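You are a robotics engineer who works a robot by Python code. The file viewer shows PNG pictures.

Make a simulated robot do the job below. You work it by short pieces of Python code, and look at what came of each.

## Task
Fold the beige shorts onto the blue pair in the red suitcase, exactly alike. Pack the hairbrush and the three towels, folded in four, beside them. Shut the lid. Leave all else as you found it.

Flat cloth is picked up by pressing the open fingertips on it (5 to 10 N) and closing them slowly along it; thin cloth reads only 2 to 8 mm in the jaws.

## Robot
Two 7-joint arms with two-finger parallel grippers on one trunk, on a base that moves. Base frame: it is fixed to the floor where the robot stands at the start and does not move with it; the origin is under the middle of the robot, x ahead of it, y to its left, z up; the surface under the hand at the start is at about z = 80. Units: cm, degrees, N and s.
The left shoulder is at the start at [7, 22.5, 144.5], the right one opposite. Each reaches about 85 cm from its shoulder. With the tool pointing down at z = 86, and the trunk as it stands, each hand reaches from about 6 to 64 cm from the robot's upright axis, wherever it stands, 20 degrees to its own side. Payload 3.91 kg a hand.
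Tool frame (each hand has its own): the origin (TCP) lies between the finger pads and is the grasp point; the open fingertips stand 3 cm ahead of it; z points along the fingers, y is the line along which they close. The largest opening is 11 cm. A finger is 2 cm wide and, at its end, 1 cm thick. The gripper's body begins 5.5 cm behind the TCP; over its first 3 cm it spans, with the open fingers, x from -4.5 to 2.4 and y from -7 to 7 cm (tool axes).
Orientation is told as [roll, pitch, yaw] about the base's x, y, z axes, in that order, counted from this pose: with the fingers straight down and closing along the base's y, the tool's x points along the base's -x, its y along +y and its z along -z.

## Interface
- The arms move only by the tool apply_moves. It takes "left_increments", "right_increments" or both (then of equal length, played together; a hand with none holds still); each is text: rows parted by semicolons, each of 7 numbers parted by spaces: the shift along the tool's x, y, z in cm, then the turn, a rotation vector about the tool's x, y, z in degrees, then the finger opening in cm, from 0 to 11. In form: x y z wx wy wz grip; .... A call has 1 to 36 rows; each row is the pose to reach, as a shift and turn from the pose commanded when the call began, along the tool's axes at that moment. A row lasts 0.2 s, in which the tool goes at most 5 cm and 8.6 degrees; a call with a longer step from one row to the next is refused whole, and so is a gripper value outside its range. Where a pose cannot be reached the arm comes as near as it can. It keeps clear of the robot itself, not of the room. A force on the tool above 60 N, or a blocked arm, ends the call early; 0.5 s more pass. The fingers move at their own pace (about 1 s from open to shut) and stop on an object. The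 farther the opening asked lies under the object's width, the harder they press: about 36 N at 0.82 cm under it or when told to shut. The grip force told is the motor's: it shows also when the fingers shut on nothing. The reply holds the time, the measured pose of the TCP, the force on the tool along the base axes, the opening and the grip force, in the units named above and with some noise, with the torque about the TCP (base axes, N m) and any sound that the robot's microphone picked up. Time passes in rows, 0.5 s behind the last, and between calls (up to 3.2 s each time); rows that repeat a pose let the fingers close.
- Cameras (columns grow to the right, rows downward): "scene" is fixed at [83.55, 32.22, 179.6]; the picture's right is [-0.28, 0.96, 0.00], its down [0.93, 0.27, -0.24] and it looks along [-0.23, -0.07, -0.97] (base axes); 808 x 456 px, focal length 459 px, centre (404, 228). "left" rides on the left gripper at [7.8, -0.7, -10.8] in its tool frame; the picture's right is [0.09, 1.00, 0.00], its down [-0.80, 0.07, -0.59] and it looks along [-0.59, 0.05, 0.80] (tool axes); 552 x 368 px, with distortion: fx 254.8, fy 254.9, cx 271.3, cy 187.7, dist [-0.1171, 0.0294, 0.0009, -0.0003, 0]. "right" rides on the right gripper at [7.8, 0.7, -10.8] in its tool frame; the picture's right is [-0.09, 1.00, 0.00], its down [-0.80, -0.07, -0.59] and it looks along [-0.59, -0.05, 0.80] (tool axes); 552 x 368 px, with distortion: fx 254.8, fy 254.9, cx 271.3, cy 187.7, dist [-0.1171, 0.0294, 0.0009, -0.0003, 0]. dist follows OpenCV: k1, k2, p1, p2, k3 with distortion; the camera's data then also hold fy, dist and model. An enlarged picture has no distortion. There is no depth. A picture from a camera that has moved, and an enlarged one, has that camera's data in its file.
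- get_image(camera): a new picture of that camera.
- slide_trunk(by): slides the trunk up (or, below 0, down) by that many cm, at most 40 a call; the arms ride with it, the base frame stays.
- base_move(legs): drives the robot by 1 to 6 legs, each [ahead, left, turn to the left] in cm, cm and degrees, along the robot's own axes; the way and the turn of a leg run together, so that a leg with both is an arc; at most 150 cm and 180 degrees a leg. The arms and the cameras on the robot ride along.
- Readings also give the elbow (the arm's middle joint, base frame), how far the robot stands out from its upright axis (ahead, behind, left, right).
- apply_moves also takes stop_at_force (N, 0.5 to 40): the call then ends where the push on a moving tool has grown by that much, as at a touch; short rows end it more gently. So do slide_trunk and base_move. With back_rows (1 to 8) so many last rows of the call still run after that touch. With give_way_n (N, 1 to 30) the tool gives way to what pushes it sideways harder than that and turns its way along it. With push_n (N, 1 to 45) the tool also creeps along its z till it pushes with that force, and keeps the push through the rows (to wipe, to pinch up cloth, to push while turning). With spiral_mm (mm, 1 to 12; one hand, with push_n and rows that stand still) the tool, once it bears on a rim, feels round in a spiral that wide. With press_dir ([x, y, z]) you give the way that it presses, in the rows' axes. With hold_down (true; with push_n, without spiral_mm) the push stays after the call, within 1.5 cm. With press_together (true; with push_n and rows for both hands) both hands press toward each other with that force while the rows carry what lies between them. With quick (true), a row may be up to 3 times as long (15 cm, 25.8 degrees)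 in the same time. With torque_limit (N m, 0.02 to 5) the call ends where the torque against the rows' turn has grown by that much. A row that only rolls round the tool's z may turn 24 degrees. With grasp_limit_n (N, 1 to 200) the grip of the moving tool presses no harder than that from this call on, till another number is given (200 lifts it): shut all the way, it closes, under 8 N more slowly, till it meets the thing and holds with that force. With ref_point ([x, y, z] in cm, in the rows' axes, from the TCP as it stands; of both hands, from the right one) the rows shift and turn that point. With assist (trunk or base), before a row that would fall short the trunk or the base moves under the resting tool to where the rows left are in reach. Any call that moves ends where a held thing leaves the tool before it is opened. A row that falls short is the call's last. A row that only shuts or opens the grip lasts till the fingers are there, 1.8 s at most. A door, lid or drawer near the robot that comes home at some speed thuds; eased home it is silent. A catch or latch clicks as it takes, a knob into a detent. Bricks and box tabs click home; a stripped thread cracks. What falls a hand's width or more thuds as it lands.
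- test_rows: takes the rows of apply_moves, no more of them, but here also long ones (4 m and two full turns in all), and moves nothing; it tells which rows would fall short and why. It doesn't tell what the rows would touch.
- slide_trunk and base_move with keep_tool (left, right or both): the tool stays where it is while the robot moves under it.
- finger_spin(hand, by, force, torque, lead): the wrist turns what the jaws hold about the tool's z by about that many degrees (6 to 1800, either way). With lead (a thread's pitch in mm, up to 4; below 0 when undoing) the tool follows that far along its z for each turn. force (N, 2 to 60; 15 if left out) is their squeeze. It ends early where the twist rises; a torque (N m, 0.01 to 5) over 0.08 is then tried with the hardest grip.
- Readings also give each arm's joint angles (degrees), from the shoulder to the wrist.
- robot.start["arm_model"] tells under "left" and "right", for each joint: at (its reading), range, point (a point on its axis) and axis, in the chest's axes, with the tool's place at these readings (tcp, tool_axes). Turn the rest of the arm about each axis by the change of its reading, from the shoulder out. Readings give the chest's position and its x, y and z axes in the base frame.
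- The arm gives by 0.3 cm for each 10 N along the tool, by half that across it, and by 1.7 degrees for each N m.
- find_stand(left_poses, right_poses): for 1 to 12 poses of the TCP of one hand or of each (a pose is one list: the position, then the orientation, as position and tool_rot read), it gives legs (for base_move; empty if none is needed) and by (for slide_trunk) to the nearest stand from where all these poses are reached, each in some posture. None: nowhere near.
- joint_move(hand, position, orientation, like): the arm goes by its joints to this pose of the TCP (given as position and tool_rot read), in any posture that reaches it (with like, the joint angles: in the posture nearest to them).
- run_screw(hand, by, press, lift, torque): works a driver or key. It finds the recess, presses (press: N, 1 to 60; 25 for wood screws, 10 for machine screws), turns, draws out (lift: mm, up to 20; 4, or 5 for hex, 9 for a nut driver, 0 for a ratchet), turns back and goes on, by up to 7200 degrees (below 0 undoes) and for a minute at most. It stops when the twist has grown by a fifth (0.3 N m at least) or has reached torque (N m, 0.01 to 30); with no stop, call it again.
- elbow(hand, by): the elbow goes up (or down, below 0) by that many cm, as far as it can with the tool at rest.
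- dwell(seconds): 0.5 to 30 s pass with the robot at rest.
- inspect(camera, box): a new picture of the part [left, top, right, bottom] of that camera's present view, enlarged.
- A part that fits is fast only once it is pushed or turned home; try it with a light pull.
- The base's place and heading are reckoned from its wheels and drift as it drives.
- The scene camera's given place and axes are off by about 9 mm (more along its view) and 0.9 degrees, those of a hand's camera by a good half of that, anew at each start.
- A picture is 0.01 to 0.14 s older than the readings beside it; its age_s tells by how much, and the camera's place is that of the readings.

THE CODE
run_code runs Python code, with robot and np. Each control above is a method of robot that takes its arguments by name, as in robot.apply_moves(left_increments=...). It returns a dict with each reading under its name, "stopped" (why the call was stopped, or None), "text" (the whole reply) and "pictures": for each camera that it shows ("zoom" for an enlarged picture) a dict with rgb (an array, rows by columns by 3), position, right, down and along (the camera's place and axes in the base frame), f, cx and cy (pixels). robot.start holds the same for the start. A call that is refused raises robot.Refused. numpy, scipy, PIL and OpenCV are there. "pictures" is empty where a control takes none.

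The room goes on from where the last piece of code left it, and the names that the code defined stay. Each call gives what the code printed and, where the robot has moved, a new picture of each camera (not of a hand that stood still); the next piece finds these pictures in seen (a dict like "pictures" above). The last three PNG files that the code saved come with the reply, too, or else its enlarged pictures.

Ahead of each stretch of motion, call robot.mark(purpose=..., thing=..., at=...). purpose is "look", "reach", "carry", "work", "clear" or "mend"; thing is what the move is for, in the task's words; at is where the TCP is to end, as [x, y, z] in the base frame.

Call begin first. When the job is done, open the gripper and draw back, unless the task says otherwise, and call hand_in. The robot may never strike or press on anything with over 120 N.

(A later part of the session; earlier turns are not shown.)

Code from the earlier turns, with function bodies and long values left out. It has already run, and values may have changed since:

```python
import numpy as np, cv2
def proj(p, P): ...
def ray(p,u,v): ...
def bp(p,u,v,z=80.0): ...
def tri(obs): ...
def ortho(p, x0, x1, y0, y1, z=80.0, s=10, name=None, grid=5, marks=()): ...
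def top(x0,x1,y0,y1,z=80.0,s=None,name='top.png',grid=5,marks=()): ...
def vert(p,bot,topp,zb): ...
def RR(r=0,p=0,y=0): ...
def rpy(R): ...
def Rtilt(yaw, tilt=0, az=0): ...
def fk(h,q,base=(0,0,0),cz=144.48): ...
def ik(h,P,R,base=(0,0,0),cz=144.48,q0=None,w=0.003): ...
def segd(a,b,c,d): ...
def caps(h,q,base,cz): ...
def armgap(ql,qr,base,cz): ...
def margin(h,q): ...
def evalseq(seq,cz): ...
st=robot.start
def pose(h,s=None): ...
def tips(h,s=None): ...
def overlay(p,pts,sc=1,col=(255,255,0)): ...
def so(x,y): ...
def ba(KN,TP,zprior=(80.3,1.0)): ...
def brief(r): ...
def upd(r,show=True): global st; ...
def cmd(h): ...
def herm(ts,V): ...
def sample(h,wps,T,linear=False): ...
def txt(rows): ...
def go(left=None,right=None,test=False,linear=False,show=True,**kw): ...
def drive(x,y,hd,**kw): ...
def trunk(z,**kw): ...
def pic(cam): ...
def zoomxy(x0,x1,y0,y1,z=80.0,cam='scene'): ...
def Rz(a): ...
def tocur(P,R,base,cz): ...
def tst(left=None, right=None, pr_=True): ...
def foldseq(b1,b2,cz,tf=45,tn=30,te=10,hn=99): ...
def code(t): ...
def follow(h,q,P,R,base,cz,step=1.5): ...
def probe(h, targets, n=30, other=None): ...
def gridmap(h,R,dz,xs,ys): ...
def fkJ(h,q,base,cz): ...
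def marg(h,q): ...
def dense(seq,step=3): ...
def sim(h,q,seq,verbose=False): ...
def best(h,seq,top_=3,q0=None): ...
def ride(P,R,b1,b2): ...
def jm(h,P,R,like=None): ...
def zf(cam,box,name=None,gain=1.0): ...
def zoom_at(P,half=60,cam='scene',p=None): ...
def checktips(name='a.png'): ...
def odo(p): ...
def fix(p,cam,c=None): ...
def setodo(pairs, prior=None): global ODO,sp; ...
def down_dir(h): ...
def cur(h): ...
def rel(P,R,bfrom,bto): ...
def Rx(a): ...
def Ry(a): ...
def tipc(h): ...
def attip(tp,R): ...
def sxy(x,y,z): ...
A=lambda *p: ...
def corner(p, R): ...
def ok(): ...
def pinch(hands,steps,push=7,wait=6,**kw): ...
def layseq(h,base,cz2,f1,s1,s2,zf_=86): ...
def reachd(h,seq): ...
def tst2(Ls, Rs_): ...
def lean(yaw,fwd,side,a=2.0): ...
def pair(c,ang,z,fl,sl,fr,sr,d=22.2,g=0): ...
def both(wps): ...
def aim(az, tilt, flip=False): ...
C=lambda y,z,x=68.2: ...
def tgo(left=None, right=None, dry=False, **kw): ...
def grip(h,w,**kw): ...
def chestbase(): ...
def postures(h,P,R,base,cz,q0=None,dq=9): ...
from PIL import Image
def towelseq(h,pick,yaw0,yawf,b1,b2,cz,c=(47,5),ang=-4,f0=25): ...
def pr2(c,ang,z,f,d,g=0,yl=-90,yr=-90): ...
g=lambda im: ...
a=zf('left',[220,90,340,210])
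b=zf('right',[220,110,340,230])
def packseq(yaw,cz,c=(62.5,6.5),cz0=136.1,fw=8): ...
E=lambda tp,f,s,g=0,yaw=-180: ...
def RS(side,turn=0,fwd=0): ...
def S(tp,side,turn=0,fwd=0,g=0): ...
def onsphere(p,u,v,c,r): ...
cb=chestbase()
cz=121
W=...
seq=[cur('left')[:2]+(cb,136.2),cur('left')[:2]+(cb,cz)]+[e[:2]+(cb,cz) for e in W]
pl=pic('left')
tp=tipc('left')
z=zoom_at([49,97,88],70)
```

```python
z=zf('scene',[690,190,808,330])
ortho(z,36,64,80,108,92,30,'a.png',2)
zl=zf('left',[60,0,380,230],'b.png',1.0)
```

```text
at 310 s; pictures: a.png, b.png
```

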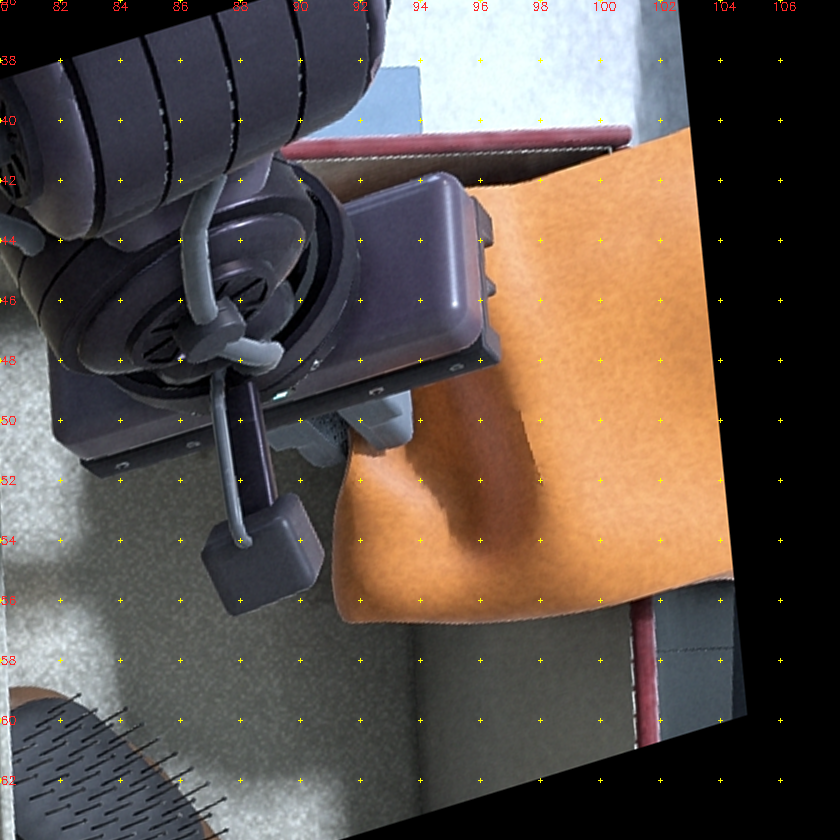

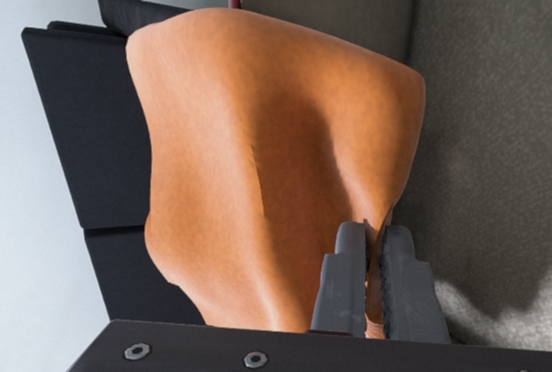

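```python
robot.mark(purpose='carry',thing='orange towel',at=[49.4,85.7,87])
tgo([(0.8,)+S([50.5,92,89.3],42,10,3),(1.8,)+S([50.4,88,86.5],30,7,3),(2.6,)+S([49.7,86.8,84.4],22,2,4)]); ok()
z=zoom_at([49,95,83],70); Image.fromarray((255*(z['rgb']/255.)**0.7).astype(np.uint8)).save('a.png')
```

```text
t=313.5 stopped=None base=[8.4, 12.19, -8.7] chest z=121.4
  L p=[49.64, 85.43, 87.05] rot=[-22.1, 4.2, 179.8] F=[0.6, -0.2, 1.7] grip=0.65 (27 N) q=[88, 85, -120, 48, -53, 4, -111] elb=[27.2, 62.1, 119.9]
  R p=[48.19, -23.5, 88.0] rot=[13.4, 6.3, -124.0] F=[0.9, 0.4, -3.1] grip=3.53 (0 N) q=[96, 63, -111, 118, -67, -18, -102] elb=[22.7, -39.2, 122.0]
  >> left joints allow a turn about the tool's z of: [60.0, -280.0] | stops so far: 2
at 314 s; pictures: scene, left, a.png
```

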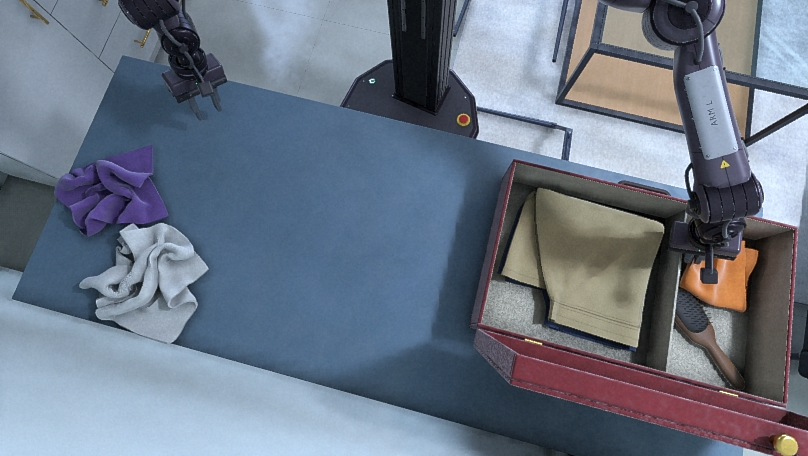

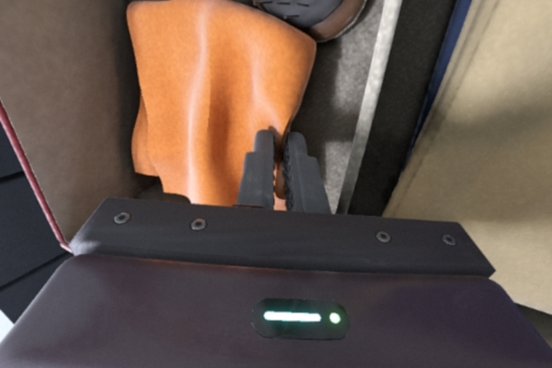

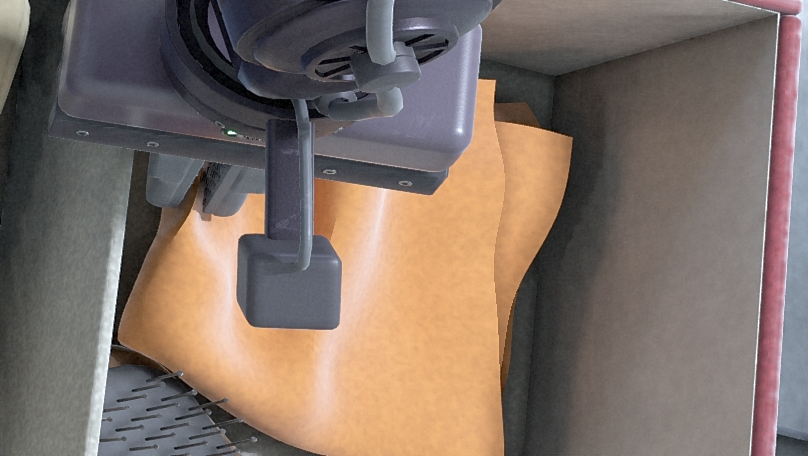

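```python
z=zf('scene',[670,215,800,335])
ortho(z,36,64,78,106,82,30,'a.png',2)
zl=zf('left',[100,0,400,215],'b.png',1.0)
pl=pic('left'); print(bp(pl,343,205,87.8).round(1),bp(pl,388,20,87.8).round(1),tipc('left'))
```

```text
[49.7 82.  87.8] [57.1 82.4 87.8] [49.7 86.8 84.4]
at 314 s; pictures: a.png, b.png
```

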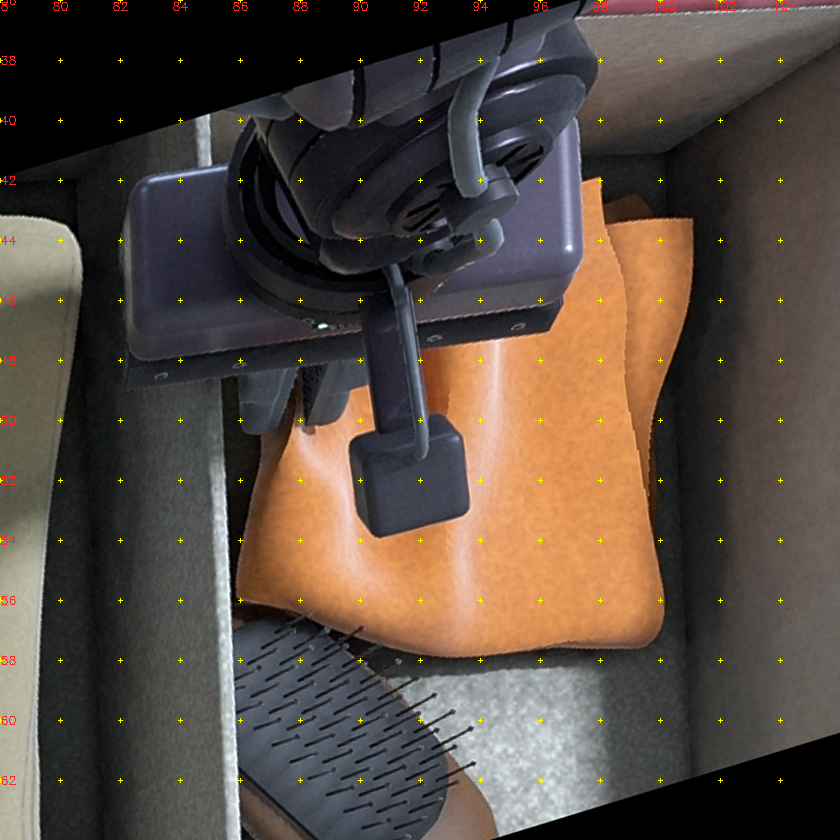

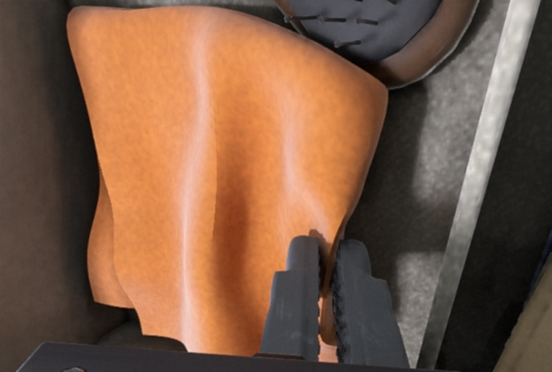

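```python
tgo([(1.0,)+S([49.4,85.3,84.0],11,0,4)],stop_at_force=10); ok()
robot.mark(purpose='clear',thing='orange towel',at=[48,84,99])
tgo([(0.6,)+S([49.4,85.9,84.1],11,0,4,2.4),(1.0,)+S([49.4,86.0,84.3],11,0,4,2.6),(1.6,)+S([49.2,85.6,88],13,0,5,2.8),(2.6,)+S([51,80,98],25,0,10,3.2)]); ok()
z=zf('scene',[670,215,800,335]); ortho(z,36,64,78,106,82,30,'a.png',2)
```

```text
t=314.9 stopped=None base=[8.4, 12.2, -8.7] chest z=121.4
  L p=[49.42, 84.32, 86.69] rot=[-11.2, 4.3, -178.4] F=[2.3, 8.1, 2.8] grip=0.65 (26 N) q=[83, 80, -120, 36, -56, 21, -112] elb=[29.7, 61.1, 119.2]
  R p=[48.19, -23.44, 88.03] rot=[13.5, 6.3, -124.0] F=[0.7, -0.3, -2.7] grip=3.53 (0 N) q=[96, 63, -111, 118, -67, -18, -102] elb=[22.8, -39.2, 122.0]
  >> left joints allow a turn about the tool's z of: [60.0, -280.0] | stops so far: 2
t=318.6 stopped=None base=[8.4, 12.19, -8.7] chest z=121.5
  L p=[50.69, 78.5, 100.58] rot=[-25.1, 10.1, -177.8] F=[1.0, 0.1, 0.3] grip=3.20 (0 N) q=[93, 101, -89, 76, -78, -22, -105] elb=[19.5, 63.3, 121.0]
  R p=[48.19, -23.51, 88.0] rot=[13.4, 6.3, -124.1] F=[1.7, -0.3, -2.6] grip=3.53 (0 N) q=[96, 63, -111, 118, -67, -18, -102] elb=[22.8, -39.2, 122.0]
  >> left joints allow a turn about the tool's z of: [70.0, -270.0] | stops so far: 2
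at 319 s; pictures: scene, left, a.png
```

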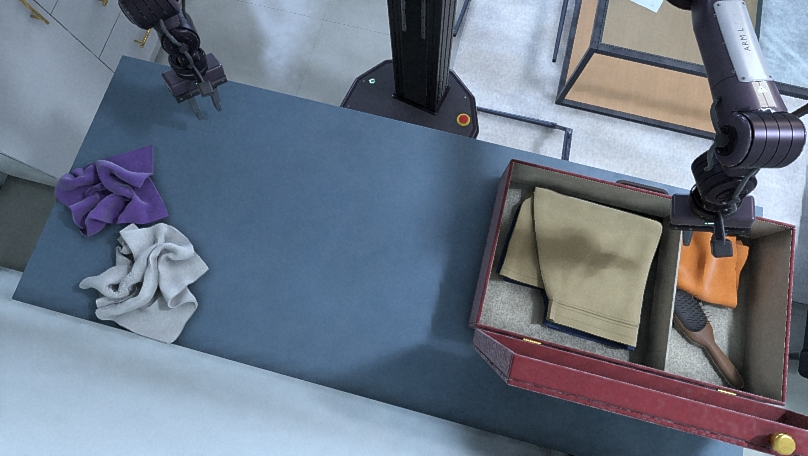

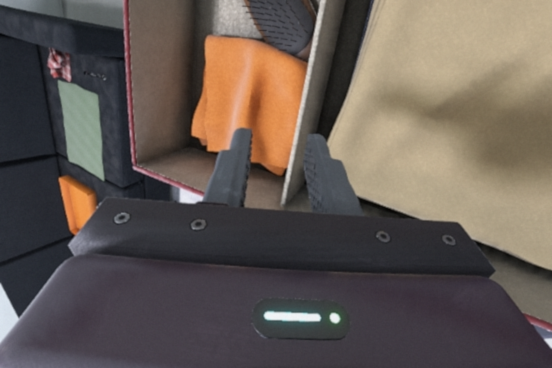

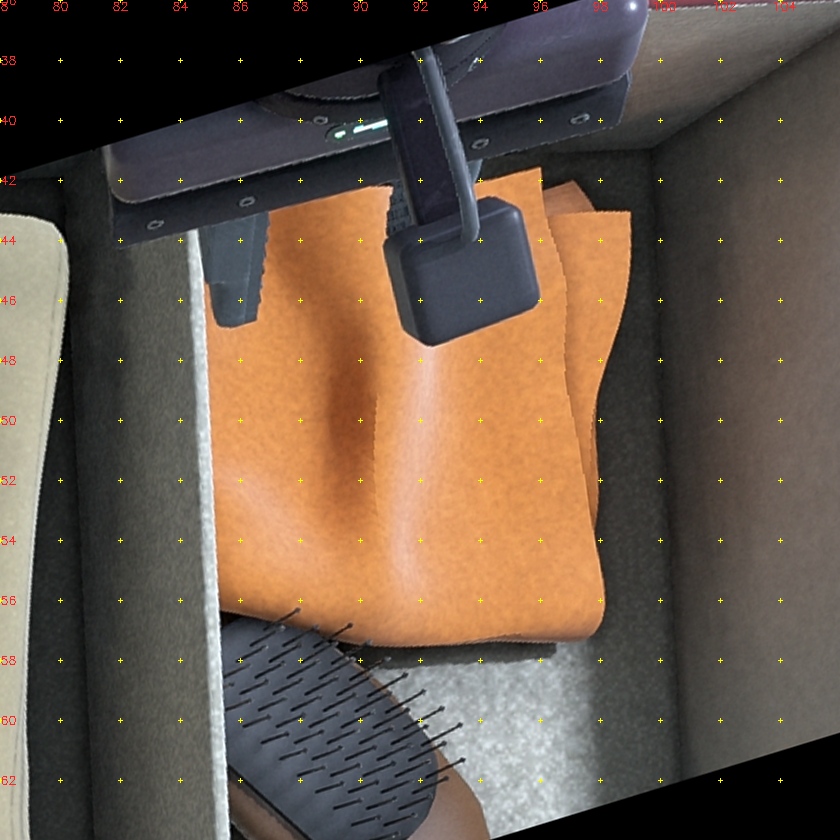

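```python
zl=zf('left',[160,20,340,200],'a.png',1.0)
ortho(zl,38,62,78,104,81.8,30,'b.png',2)
zp=top(54,88,-56,-20,z=80.4,name='c.png',grid=2)
```

```text
at 319 s; pictures: a.png, b.png, c.png
```

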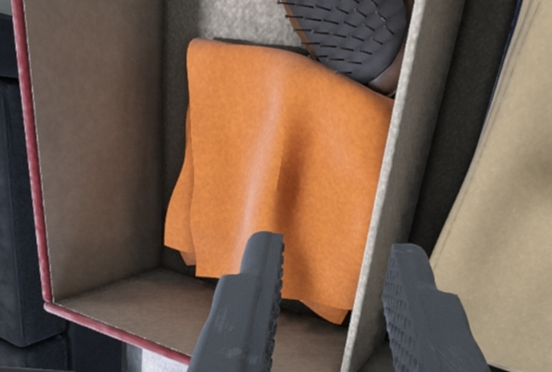

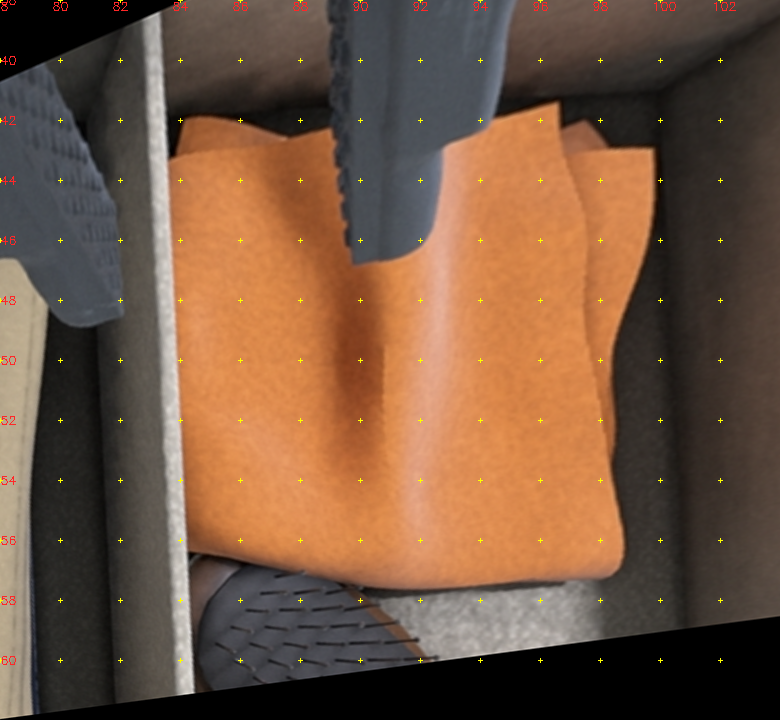

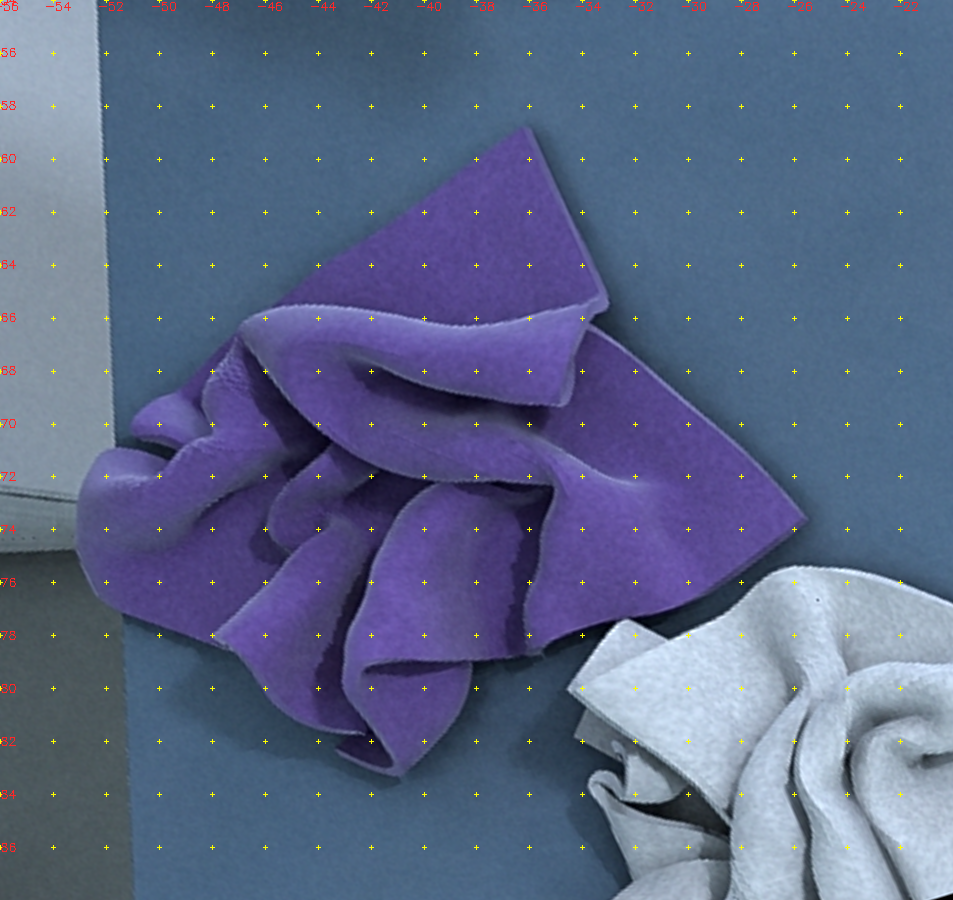

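```python
cb=chestbase(); b1=(16,-12,-30); cz=134; cz0=st['chest position'][2]
sl=towelseq('left',(73.35,-27.95,83.3),-132,-90,b1,cb,cz,c=(54,8),ang=-2,f0=20); sr=towelseq('right',(61.2,-36.6,83.3),24,90,b1,cb,cz,c=(54,8),ang=-2,f0=20)
PL,RL=ride(np.array([73.5,-26,93]),Rtilt(-132),b1,cb); PR,RR_=ride(np.array([59.5,-36,93]),Rtilt(45),b1,cb)
P0,R0_=pose('left'); P0=P0+[0,0,cz-cz0]
w,Q=sim('left',np.array(st['left_joint angles']),[(P0,R0_,cb,cz),(np.array([60,48,104.]),lean(-150,15,10),cb,cz),(PL,RL,cb,cz)]+sl,True); print(w); ql=Q[0]
P0,R0_=pose('right'); P0=P0+[0,0,cz-cz0]
w,Qr=sim('right',np.array(st['right_joint angles']),[(P0,R0_,cb,cz),(np.array([53,-12,97.]),lean(-210,8,0),cb,cz),(PR,RR_,cb,cz)]+sr,True); print(w)
a=[q for q in Q if np.linalg.norm(fk('left',q,b1,cz)[0][-1]-sl[1][0])<0.2][0]; b=[q for q in Qr if np.linalg.norm(fk('right',q,b1,cz)[0][-1]-sr[1][0])<0.2][0]
print(armgap(a,b,b1,cz),PL,rpy(RL),PR,rpy(RR_))
```

```text
[ 50.7  78.5 113.1] [  93.  100.  -86.   74.  -80.  -24. -106.] 4 j5 elb [ 19.  60. 134.]
     [ 60.  48. 104.] [ 88.  81. -97. 102. -74. -18. -28.] 10 j5 elb [ 29.  58. 134.]
     [66.2 16.3 93. ] [ 76.  24. -94.  61. -75.  -6.  25.] 9 j5 elb [ 46.  36. 127.]
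     [ 73.4 -28.   92.3] [ 75.  19. -95.  56. -74.  -6.  24.] 10 j5 elb [ 62.  -3. 127.]
     [ 73.4 -28.   83.3] [ 67.  11. -99.  38. -64.  -3.  16.] 20 j5 elb [ 59.  -7. 122.]
     [ 73.4 -28.   91.3] [ 74.  19. -95.  54. -73.  -6.  23.] 11 j5 elb [ 61.  -3. 126.]
     [ 65.4 -17.3 113.8] [107.  54. -99. 125. -84.  -9.  77.] 0 j5 elb [ 61.  15. 139.]
     [ 63.5 -16.5 110.8] [ 104.   55. -101.  128.  -82.  -13.   80.] 2 j5 elb [ 61.  15. 138.]
     [ 72.9 -20.6 103.9] [  95.   45. -105.   99.  -71.  -11.   60.] 13 j5 elb [ 63.  10. 136.]
     [ 79.4 -23.4  97.9] [  88.   35. -108.   77.  -61.   -8.   49.] 23 j5 elb [ 63.   5. 133.]
     [ 72.3 -20.3  91.6] [  81.   46. -115.  100.  -41.  -37.   52.] 32 j3 elb [ 62.  10. 130.]
     [ 65.4 -17.3  84.2] [  73.   42. -136.  104.    0.  -57.   37.] 11 j3 elb [ 62.   9. 126.]
     [ 63.1 -16.3  92.6] [  75.   54. -112.  119.  -45.  -50.   56.] 25 j4 elb [ 61.  15. 128.]
(0.0, 'j5', '52/78')
     [ 48.2 -23.5 100.5] [  95.   62. -112.  117.  -64.  -18. -102.] 20 j5 elb [ 23. -43. 135.]
     [ 53. -12.  97.] [  82.   37. -100.   99.  -71.  -15.  -10.] 13 j5 elb [ 33. -35. 130.]
     [56.8  1.9 93. ] [ 71.   6. -90.  64. -80. -16.  72.] 4 j5 elb [ 39. -20. 124.]
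     [ 61.2 -36.6  92.3] [ 70.   3. -87.  56. -80. -17.  88.] 4 j5 elb [ 36. -49. 124.]
     [ 61.2 -36.6  83.3] [ 63.  -4. -93.  40. -68. -16.  77.] 12 torso elb [ 36. -45. 120.]
     [ 61.2 -36.6  91.3] [ 69.   2. -88.  55. -79. -18.  87.] 5 j5 elb [ 36. -48. 123.]
     [ 54.7 -42.1 113.8] [100.  30. -92. 110. -84. -10.  73.] 0 j5 elb [ 27. -60. 139.]
     [ 52.8 -41.3 110.8] [ 97.  31. -94. 114. -82. -14.  76.] 2 j5 elb [ 27. -60. 137.]
     [ 62.2 -45.4 103.9] [  91.   20. -100.   82.  -72.  -10.   55.] 12 j5 elb [ 31. -57. 134.]
     [ 68.7 -48.2  97.9] [  85.    8. -105.   55.  -63.   -5.   41.] 21 j5 elb [ 35. -52. 131.]
     [ 61.6 -45.1  91.6] [  79.   23. -111.   86.  -45.  -33.   49.] 36 j3 elb [ 30. -57. 128.]
     [ 54.7 -42.1  84.2] [  72.   23. -129.   94.  -13.  -53.   42.] 18 j3 elb [ 28. -57. 124.]
     [ 52.4 -41.1  92.6] [  74.   32. -107.  107.  -52.  -47.   57.] 32 j5 elb [ 25. -60. 126.]
(0.0, 'j5', '44/73')
Traceback (most recent call last):
  File "code140", line 8, in <module>
    a=[q for q in Q if np.linalg.norm(fk('left',q,b1,cz)[0][-1]-sl[1][0])<0.2][0]; b=[q for q in Qr if np.linalg.norm(fk('right',q,b1,cz)[0][-1]-sr[1][0])<0.2][0]
      ~~~~~~~~~~~~~~~~~~~~~~~~~~~~~~~~~~~~~~~~~~~~~~~~~~~~~~~~~~~~~~~~~~~~~~~~^^^
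IndexError: list index out of range
at 319 s; pictures: none, as the robot has not moved
```

```python
robot.mark(purpose='reach',thing='purple towel',at=[73.5,-27,93])
trunk(134); ok()
cb=chestbase()
PL,RL=ride(np.array([73.5,-26.5,93]),Rtilt(-132),b1,cb); PR,RR_=ride(np.array([59.5,-36,93]),Rtilt(42),b1,cb)
tgo([(2.0,[60,48,104.],lean(-150,15,10),3.5),(4.6,PL,RL,3.5)],[(4.6,PR,RR_,3.5)]); ok()
drive(*b1); ok()
```

```text
t=320.7 stopped=None base=[8.4, 12.19, -8.7] chest z=133.7
  L p=[50.74, 78.49, 112.94] rot=[-25.1, 10.1, -177.8] F=[0.7, -0.7, -1.8] grip=3.20 (0 N) q=[90, 101, -87, 75, -77, -21, -105] elb=[19.6, 63.3, 133.5]
  R p=[48.21, -23.51, 100.44] rot=[13.4, 6.3, -124.0] F=[2.7, -0.9, -3.7] grip=3.53 (0 N) q=[97, 63, -112, 118, -67, -18, -101] elb=[23.1, -39.0, 134.6]
  >> stops so far: 2
t=327.6 stopped=None base=[8.4, 12.19, -8.7] chest z=134.0
  L p=[66.19, 15.31, 93.2] rot=[-0.2, -0.3, -110.9] F=[1.5, -1.0, 0.1] grip=3.53 (0 N) q=[80, 23, -102, 64, -70, 0, 30] elb=[47.7, 38.7, 128.3]
  R p=[56.79, 1.67, 93.16] rot=[-0.1, 0.2, 62.9] F=[1.0, -0.4, -1.9] grip=3.53 (0 N) q=[79, 6, -101, 69, -76, -7, 82] elb=[40.6, -16.9, 127.4]
  >> left joints allow a turn about the tool's z of: [230.0, -150.0] | right joints allow a turn about the tool's z of: [100.0, -280.0] | stops so far: 2
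drive took 2.5 s for 25.5 cm
t=330.1 stopped=None base=[15.28, -12.27, -31.1] chest z=133.7
  L p=[69.86, -31.49, 92.98] rot=[-0.3, -0.4, -133.5] F=[1.9, -1.7, -0.6] grip=3.53 (0 N) q=[80, 18, -102, 62, -72, -1, 32] elb=[61.1, -5.2, 128.4]
  R p=[56.11, -40.63, 92.88] rot=[0.0, 0.3, 40.4] F=[0.7, -1.9, -3.4] grip=3.53 (0 N) q=[79, 12, -101, 74, -74, -7, 80] elb=[32.0, -54.1, 127.5]
  >> stops so far: 2
at 330 s; pictures: scene, right, left
```

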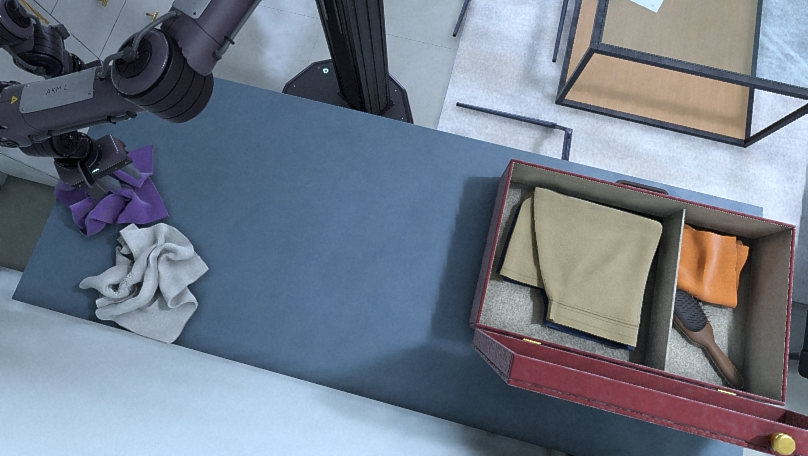

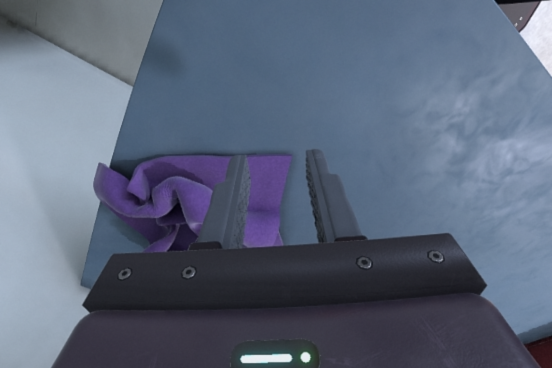

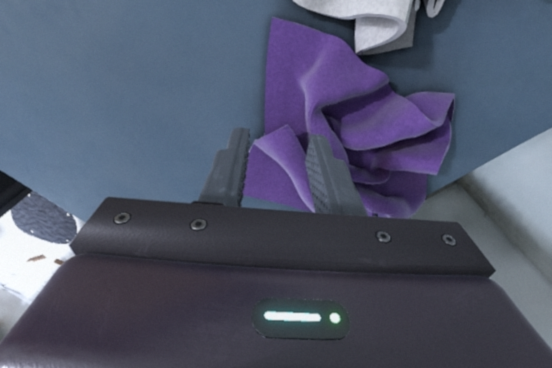

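```python
print(st['chest position'],st['chest axes'])
pl=pic('left'); pr=pic('right')
zl=zf('left',[200,0,380,120]); zr=zf('right',[200,130,380,250])
ortho(zl,66,80,-35,-21,80.35,40,'a.png',1); ortho(zr,54,68,-43,-29,80.35,40,'b.png',1)
Image.fromarray(np.hstack([np.array(Image.open('a.png')),np.array(Image.open('b.png'))])).save('a.png')
```

```text
[15.69, -12.77, 133.65] [[0.8545, -0.5194, -0.0052], [0.5194, 0.8545, -0.0001], [0.0045, -0.0027, 1.0]]
at 330 s; pictures: b.png, a.png
```

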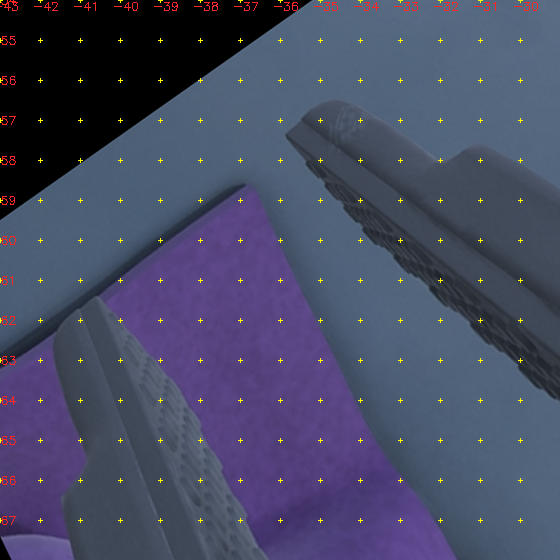

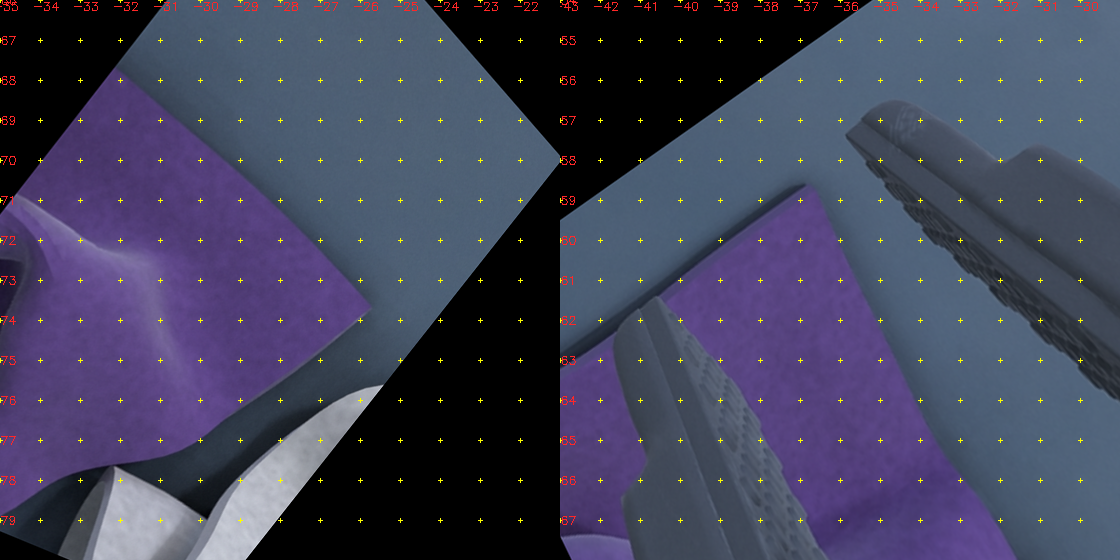

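```python
robot.mark(purpose='reach',thing='purple towel',at=[73.3,-28.2,83.3])
RL=Rtilt(-133.8); RR_=Rtilt(26.7)
tgo([(1.0,[73.0,-28.3,87.5],RL,3.5),(1.8,[73.3,-28.2,83.55],RL,3.5)],[(1.0,[60.6,-37.4,87.5],RR_,3.5),(1.8,[61.2,-37.1,83.55],RR_,3.5)]); ok()
pinch(['left','right'],[2.6,1.7,0.8,0],wait=5,grasp_limit_n=25)
```

```text
t=333.0 stopped=None base=[15.26, -12.26, -31.1] chest z=133.6
  L p=[73.2, -28.22, 83.92] rot=[0.0, 0.0, -133.6] F=[1.3, -0.4, -2.2] grip=3.53 (0 N) q=[72, 15, -106, 45, -62, 2, 21] elb=[59.5, -6.3, 123.8]
  R p=[61.07, -37.36, 83.7] rot=[0.1, -0.1, 27.0] F=[1.1, -0.7, -3.6] grip=3.53 (0 N) q=[68, -7, -104, 40, -66, -6, 80] elb=[35.5, -44.6, 122.1]
  >> left joints allow a turn about the tool's z of: [220.0, -320.0] | right joints allow a turn about the tool's z of: [170.0, -280.0] | stops so far: 2
t=337.6 stopped=None base=[15.27, -12.26, -31.1] chest z=133.7
  L p=[73.26, -28.34, 83.32] rot=[0.4, 0.2, -133.6] F=[1.2, -2.3, 7.4] grip=0.43 (23 N) q=[71, 14, -107, 43, -61, 2, 20] elb=[59.2, -6.7, 123.4]
  R p=[61.18, -37.29, 83.33] rot=[-0.4, -0.1, 27.0] F=[1.4, -3.8, 5.1] grip=0.47 (22 N) q=[67, -8, -104, 37, -65, -6, 79] elb=[35.6, -43.9, 121.9]
  >> left joints allow a turn about the tool's z of: [220.0, -310.0] | right joints allow a turn about the tool's z of: [170.0, -280.0] | stops so far: 2
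at 338 s; pictures: scene, right, left
```

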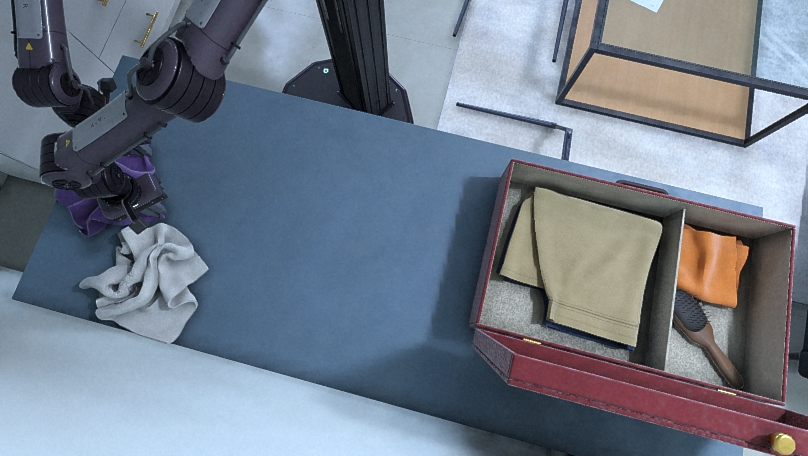

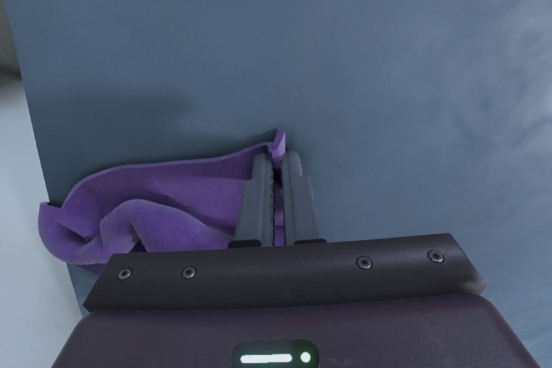

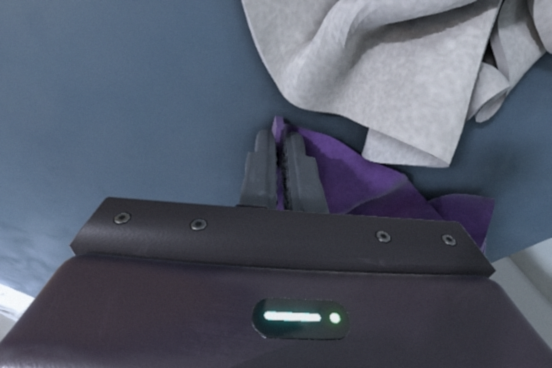

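```python
robot.mark(purpose='carry',thing='purple towel',at=[60,-25,114])
L,Rr=both([(3.2,pr2((55.5,-34.5),-24,112,20,23,yr=90))])
L=[(1.0,[71.5,-26.5,92.5],Rtilt(-130,3,-24),0)]+L; Rr=[(1.0,[58.8,-38,92.5],Rtilt(35,3,-24),0)]+Rr
tgo(L,Rr); ok()
print(st['left_grip_width'],st['right_grip_width'])
```

```text
t=342.0 stopped=None base=[15.26, -12.26, -31.1] chest z=133.7
  L p=[59.31, -23.43, 114.56] rot=[19.5, -0.2, -114.2] F=[-0.5, -1.5, -1.1] grip=0.43 (22 N) q=[128, 37, -117, 128, -71, 2, 95] elb=[58.8, 6.6, 148.3]
  R p=[49.82, -44.64, 114.45] rot=[-19.5, -0.2, 65.8] F=[2.4, -0.5, -3.6] grip=0.47 (22 N) q=[117, 34, -108, 120, -73, -1, 77] elb=[21.2, -60.5, 144.89]
  >> left joints allow a turn about the tool's z of: [270.0, -80.0] | right joints allow a turn about the tool's z of: [90.0, -260.0] | stops so far: 2
0.43 0.47
at 342 s; pictures: scene, right, left
```

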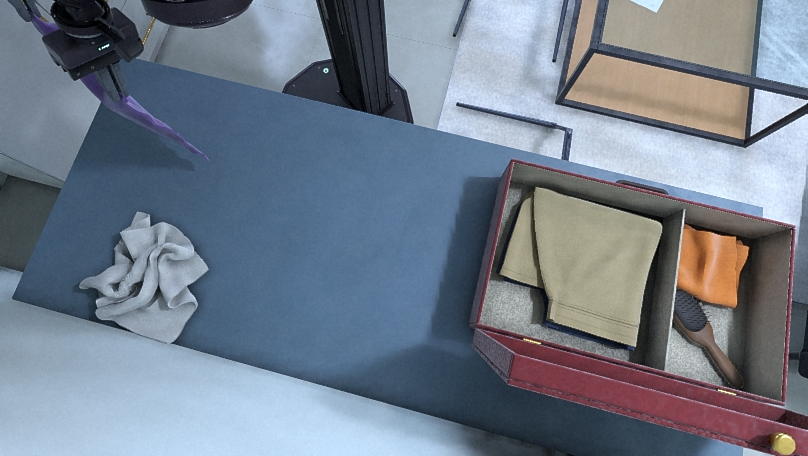

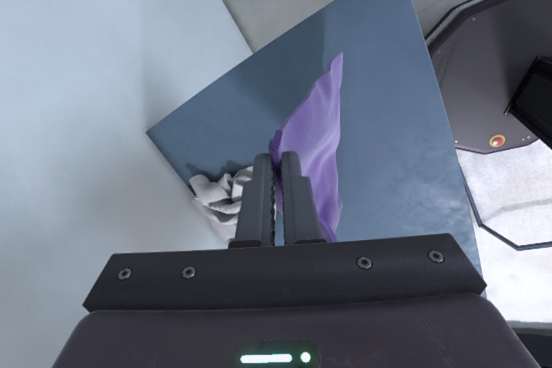

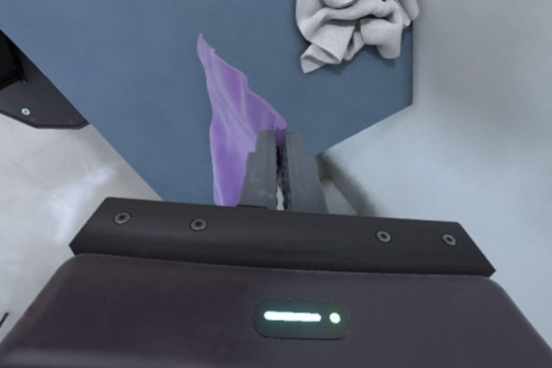

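```python
ps=pic('scene'); pl=pic('left'); X,e=tri([(ps,210,160),(pl,200,33)]); print(X,e,tipc('left'))
assert X[2]>81.5
robot.mark(purpose='carry',thing='purple towel',at=[54,20,114])
drive(8.9,11.5,-10); ok()
z=zoom_at((tipc('left')+tipc('right'))/2-[0,0,10],130); Image.fromarray((255*(z['rgb']/255.)**0.6).astype(np.uint8)).save('a.png')
print(tipc('left'),tipc('right'),st['chest position'])
```

```text
[ 59.74968591 -19.38095945  85.17736604] [np.float64(0.25826148138043403), np.float64(0.2582614813804208)] [ 60.1774714  -23.99422724 112.        ]
drive took 6.9 s for 24.7 cm
t=348.9 stopped=None base=[8.94, 11.86, -10.1] chest z=134.0
  L p=[53.34, 17.25, 114.78] rot=[19.7, -0.3, -93.2] F=[0.4, -1.3, -1.0] grip=0.43 (22 N) q=[128, 45, -120, 130, -69, -1, 89] elb=[41.1, 49.2, 146.8]
  R p=[52.16, -5.76, 114.59] rot=[-19.8, -0.3, 86.9] F=[1.4, -1.5, -3.6] grip=0.47 (22 N) q=[116, 27, -107, 116, -74, 0, 81] elb=[34.0, -27.5, 145.5]
  >> stops so far: 2
[ 54.34888342  17.17878305 111.95562708] [ 53.17552595  -5.80019801 111.76739639] [8.06, 8.01, 134.02]
at 349 s; pictures: scene, right, left, a.png
```

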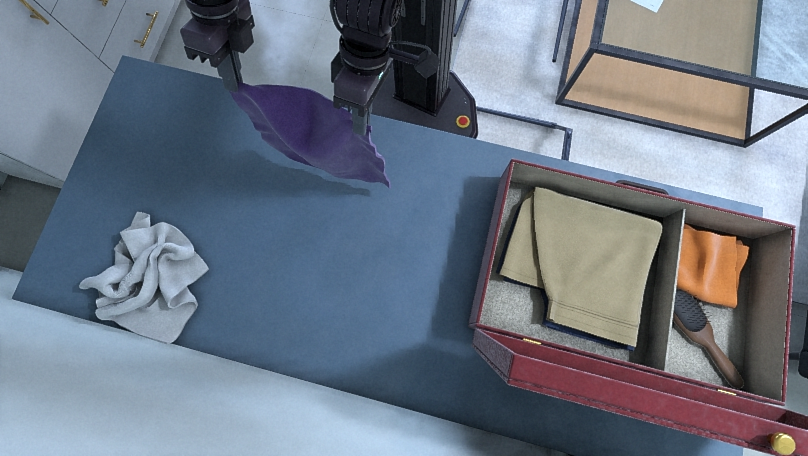

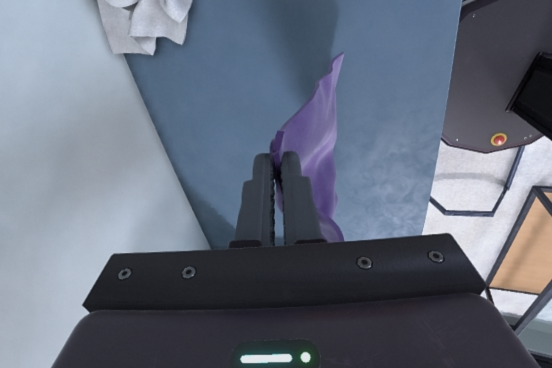

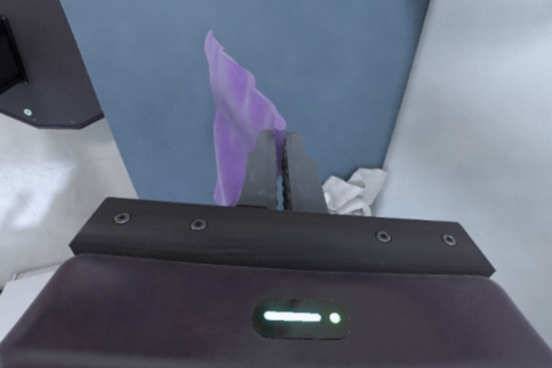

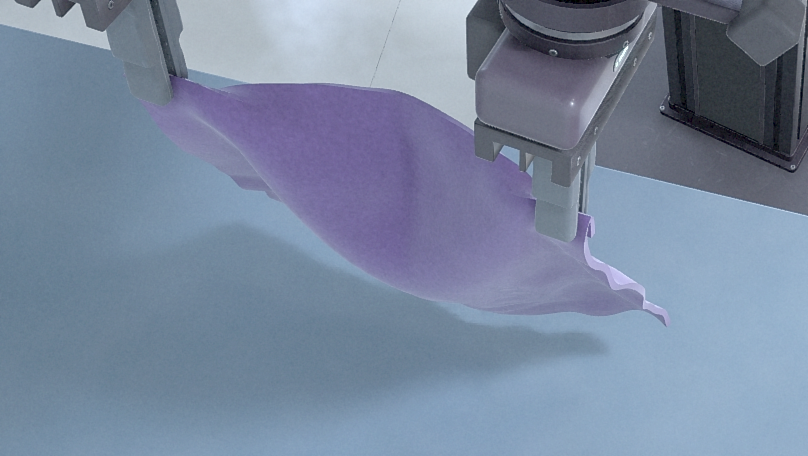

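```python
ps=pic('scene'); pl=pic('left'); pr=pic('right')
a=tri([(z,668,326),(pl,210,30)]); b=tri([(z,240,188),(pr,343,53)]); print(a,b,np.linalg.norm(a[0]-b[0]))
g=lambda im:(255*(im/255.)**0.6).astype(np.uint8)
a=zf('left',[190,20,370,200]); b=zf('right',[220,40,400,220])
Image.fromarray(np.hstack([g(a['rgb']),g(b['rgb'])])).save('b.png')
zl=zoom_at(tips('left').mean(0),30); zr=zoom_at(tips('right').mean(0),30)
Image.fromarray(np.vstack([g(overlay(zl,tips('left'))),g(overlay(zr,tips('right')))])).save('a.png')
```

```text
(array([52.63308751, 21.84573128, 95.44148687]), [np.float64(0.3030130852735122), np.float64(0.30301308527350745)]) (array([51.02389132, -9.03897903, 93.03803581]), [np.float64(0.24294793856819236), np.float64(0.24294793856818905)]) 31.019855255010565
at 352 s; pictures: b.png, a.png
```

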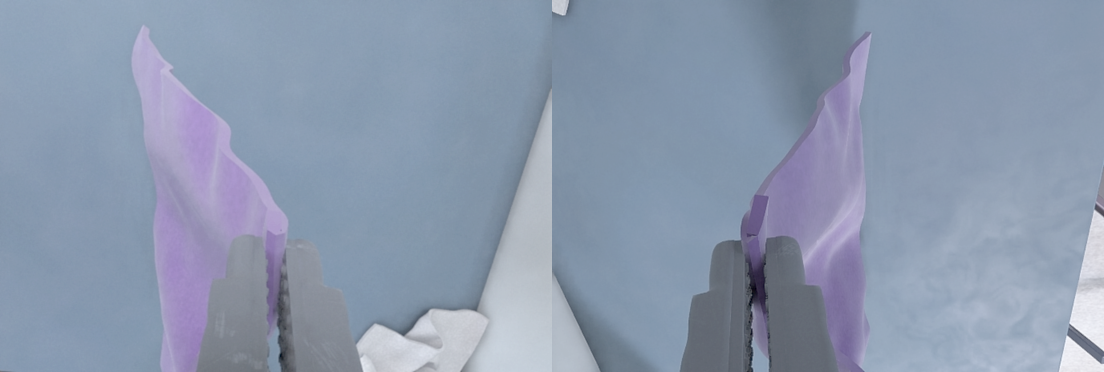

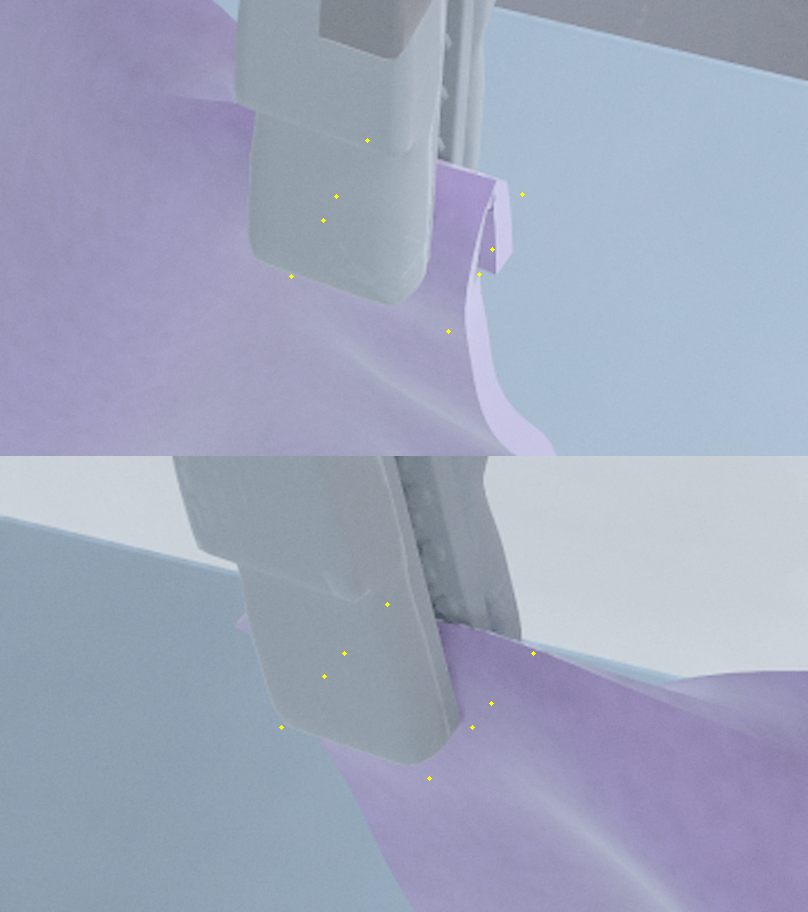

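```python
print(tri([(ps,389,186.5),(pl,210,30)]), tri([(ps,263,139),(pr,343,53)]))
print(proj(ps,bp(z,668,326,85)),proj(ps,bp(z,240,188,85)))
for zz in (83,85,87,90): print(zz,bp(ps,389,186.5,zz).round(1),bp(pl,210,30,zz).round(1),'|',bp(ps,263,139,zz).round(1),bp(pr,343,53,zz).round(1))
zz=zf('scene',[225,70,405,200]); Image.fromarray(g(zz['rgb'])).save('a.png')
```

```text
(array([53.87516602, 20.80753914, 85.44059584]), [np.float64(0.4441205214688427), np.float64(0.4441205214688419)]) (array([52.04670402, -8.57432324, 87.64828254]), [np.float64(0.2965109732654379), np.float64(0.29651097326541936)])
[395.10309076 166.10845743] [257.13652711 121.62391121]
83 [53.1 20.  83. ] [54.1 21.  83. ] | [ 50.7 -10.8  83. ] [52.3 -7.7 83. ]
85 [53.8 20.3 85. ] [53.9 21.2 85. ] | [51.4 -9.9 85. ] [52.1 -8.  85. ]
87 [54.4 20.6 87. ] [53.6 21.4 87. ] | [52.1 -9.  87. ] [51.9 -8.3 87. ]
90 [55.3 21.  90. ] [53.3 21.7 90. ] | [53.1 -7.7 90. ] [51.6 -8.7 90. ]
at 352 s; pictures: a.png
```

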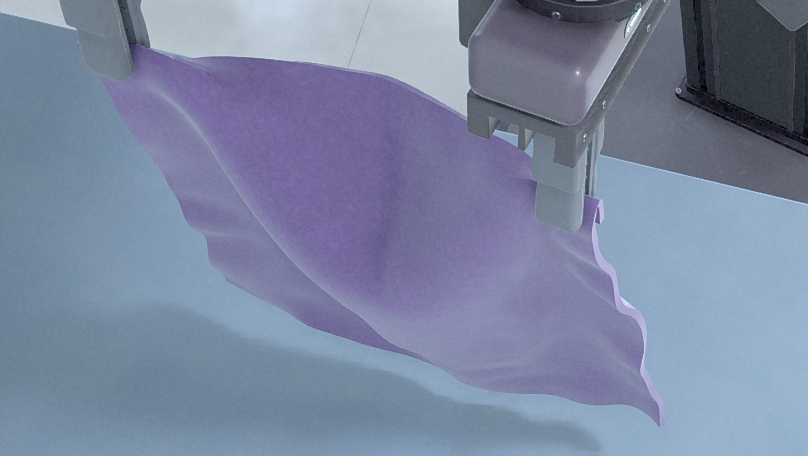

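```python
robot.mark(purpose='work',thing='purple towel',at=[63,19,92])
d=25.3; P2=lambda c,ang,z,f,dd,g=0: pr2(c,ang,z,f,dd,g,yr=90)
L,Rr=both([(0.9,P2((53.2,5.8),-3,109.5,17,d)),(1.6,P2((55.5,5.8),-2,105.6,15,d)),(2.5,P2((63,5.8),-2,98.4,14,d)),(3.4,P2((70,5.6),-2,91.8,15,d)),(4.5,P2((64.5,5.7),-2,89.6,28,d))])
tgo(L,Rr); ok()
z=top(44,78,-16,28,z=80.4,name='a.png')
```

```text
t=357.1 stopped=None base=[8.71, 11.51, -10.2] chest z=134.2
  L p=[63.78, 18.64, 91.91] rot=[27.5, -0.1, -91.9] F=[0.8, -2.1, -1.8] grip=0.43 (22 N) q=[90, 38, -127, 99, -40, -30, 64] elb=[46.8, 45.3, 132.5]
  R p=[62.97, -6.57, 92.05] rot=[-27.7, -0.2, 87.9] F=[1.0, -1.4, -3.8] grip=0.47 (22 N) q=[88, 17, -123, 85, -44, -24, 58] elb=[38.9, -23.7, 131.9]
  >> left joints allow a turn about the tool's z of: [250.0, -280.0] | right joints allow a turn about the tool's z of: [280.0, -240.0] | stops so far: 2
at 357 s; pictures: scene, right, left, a.png
```

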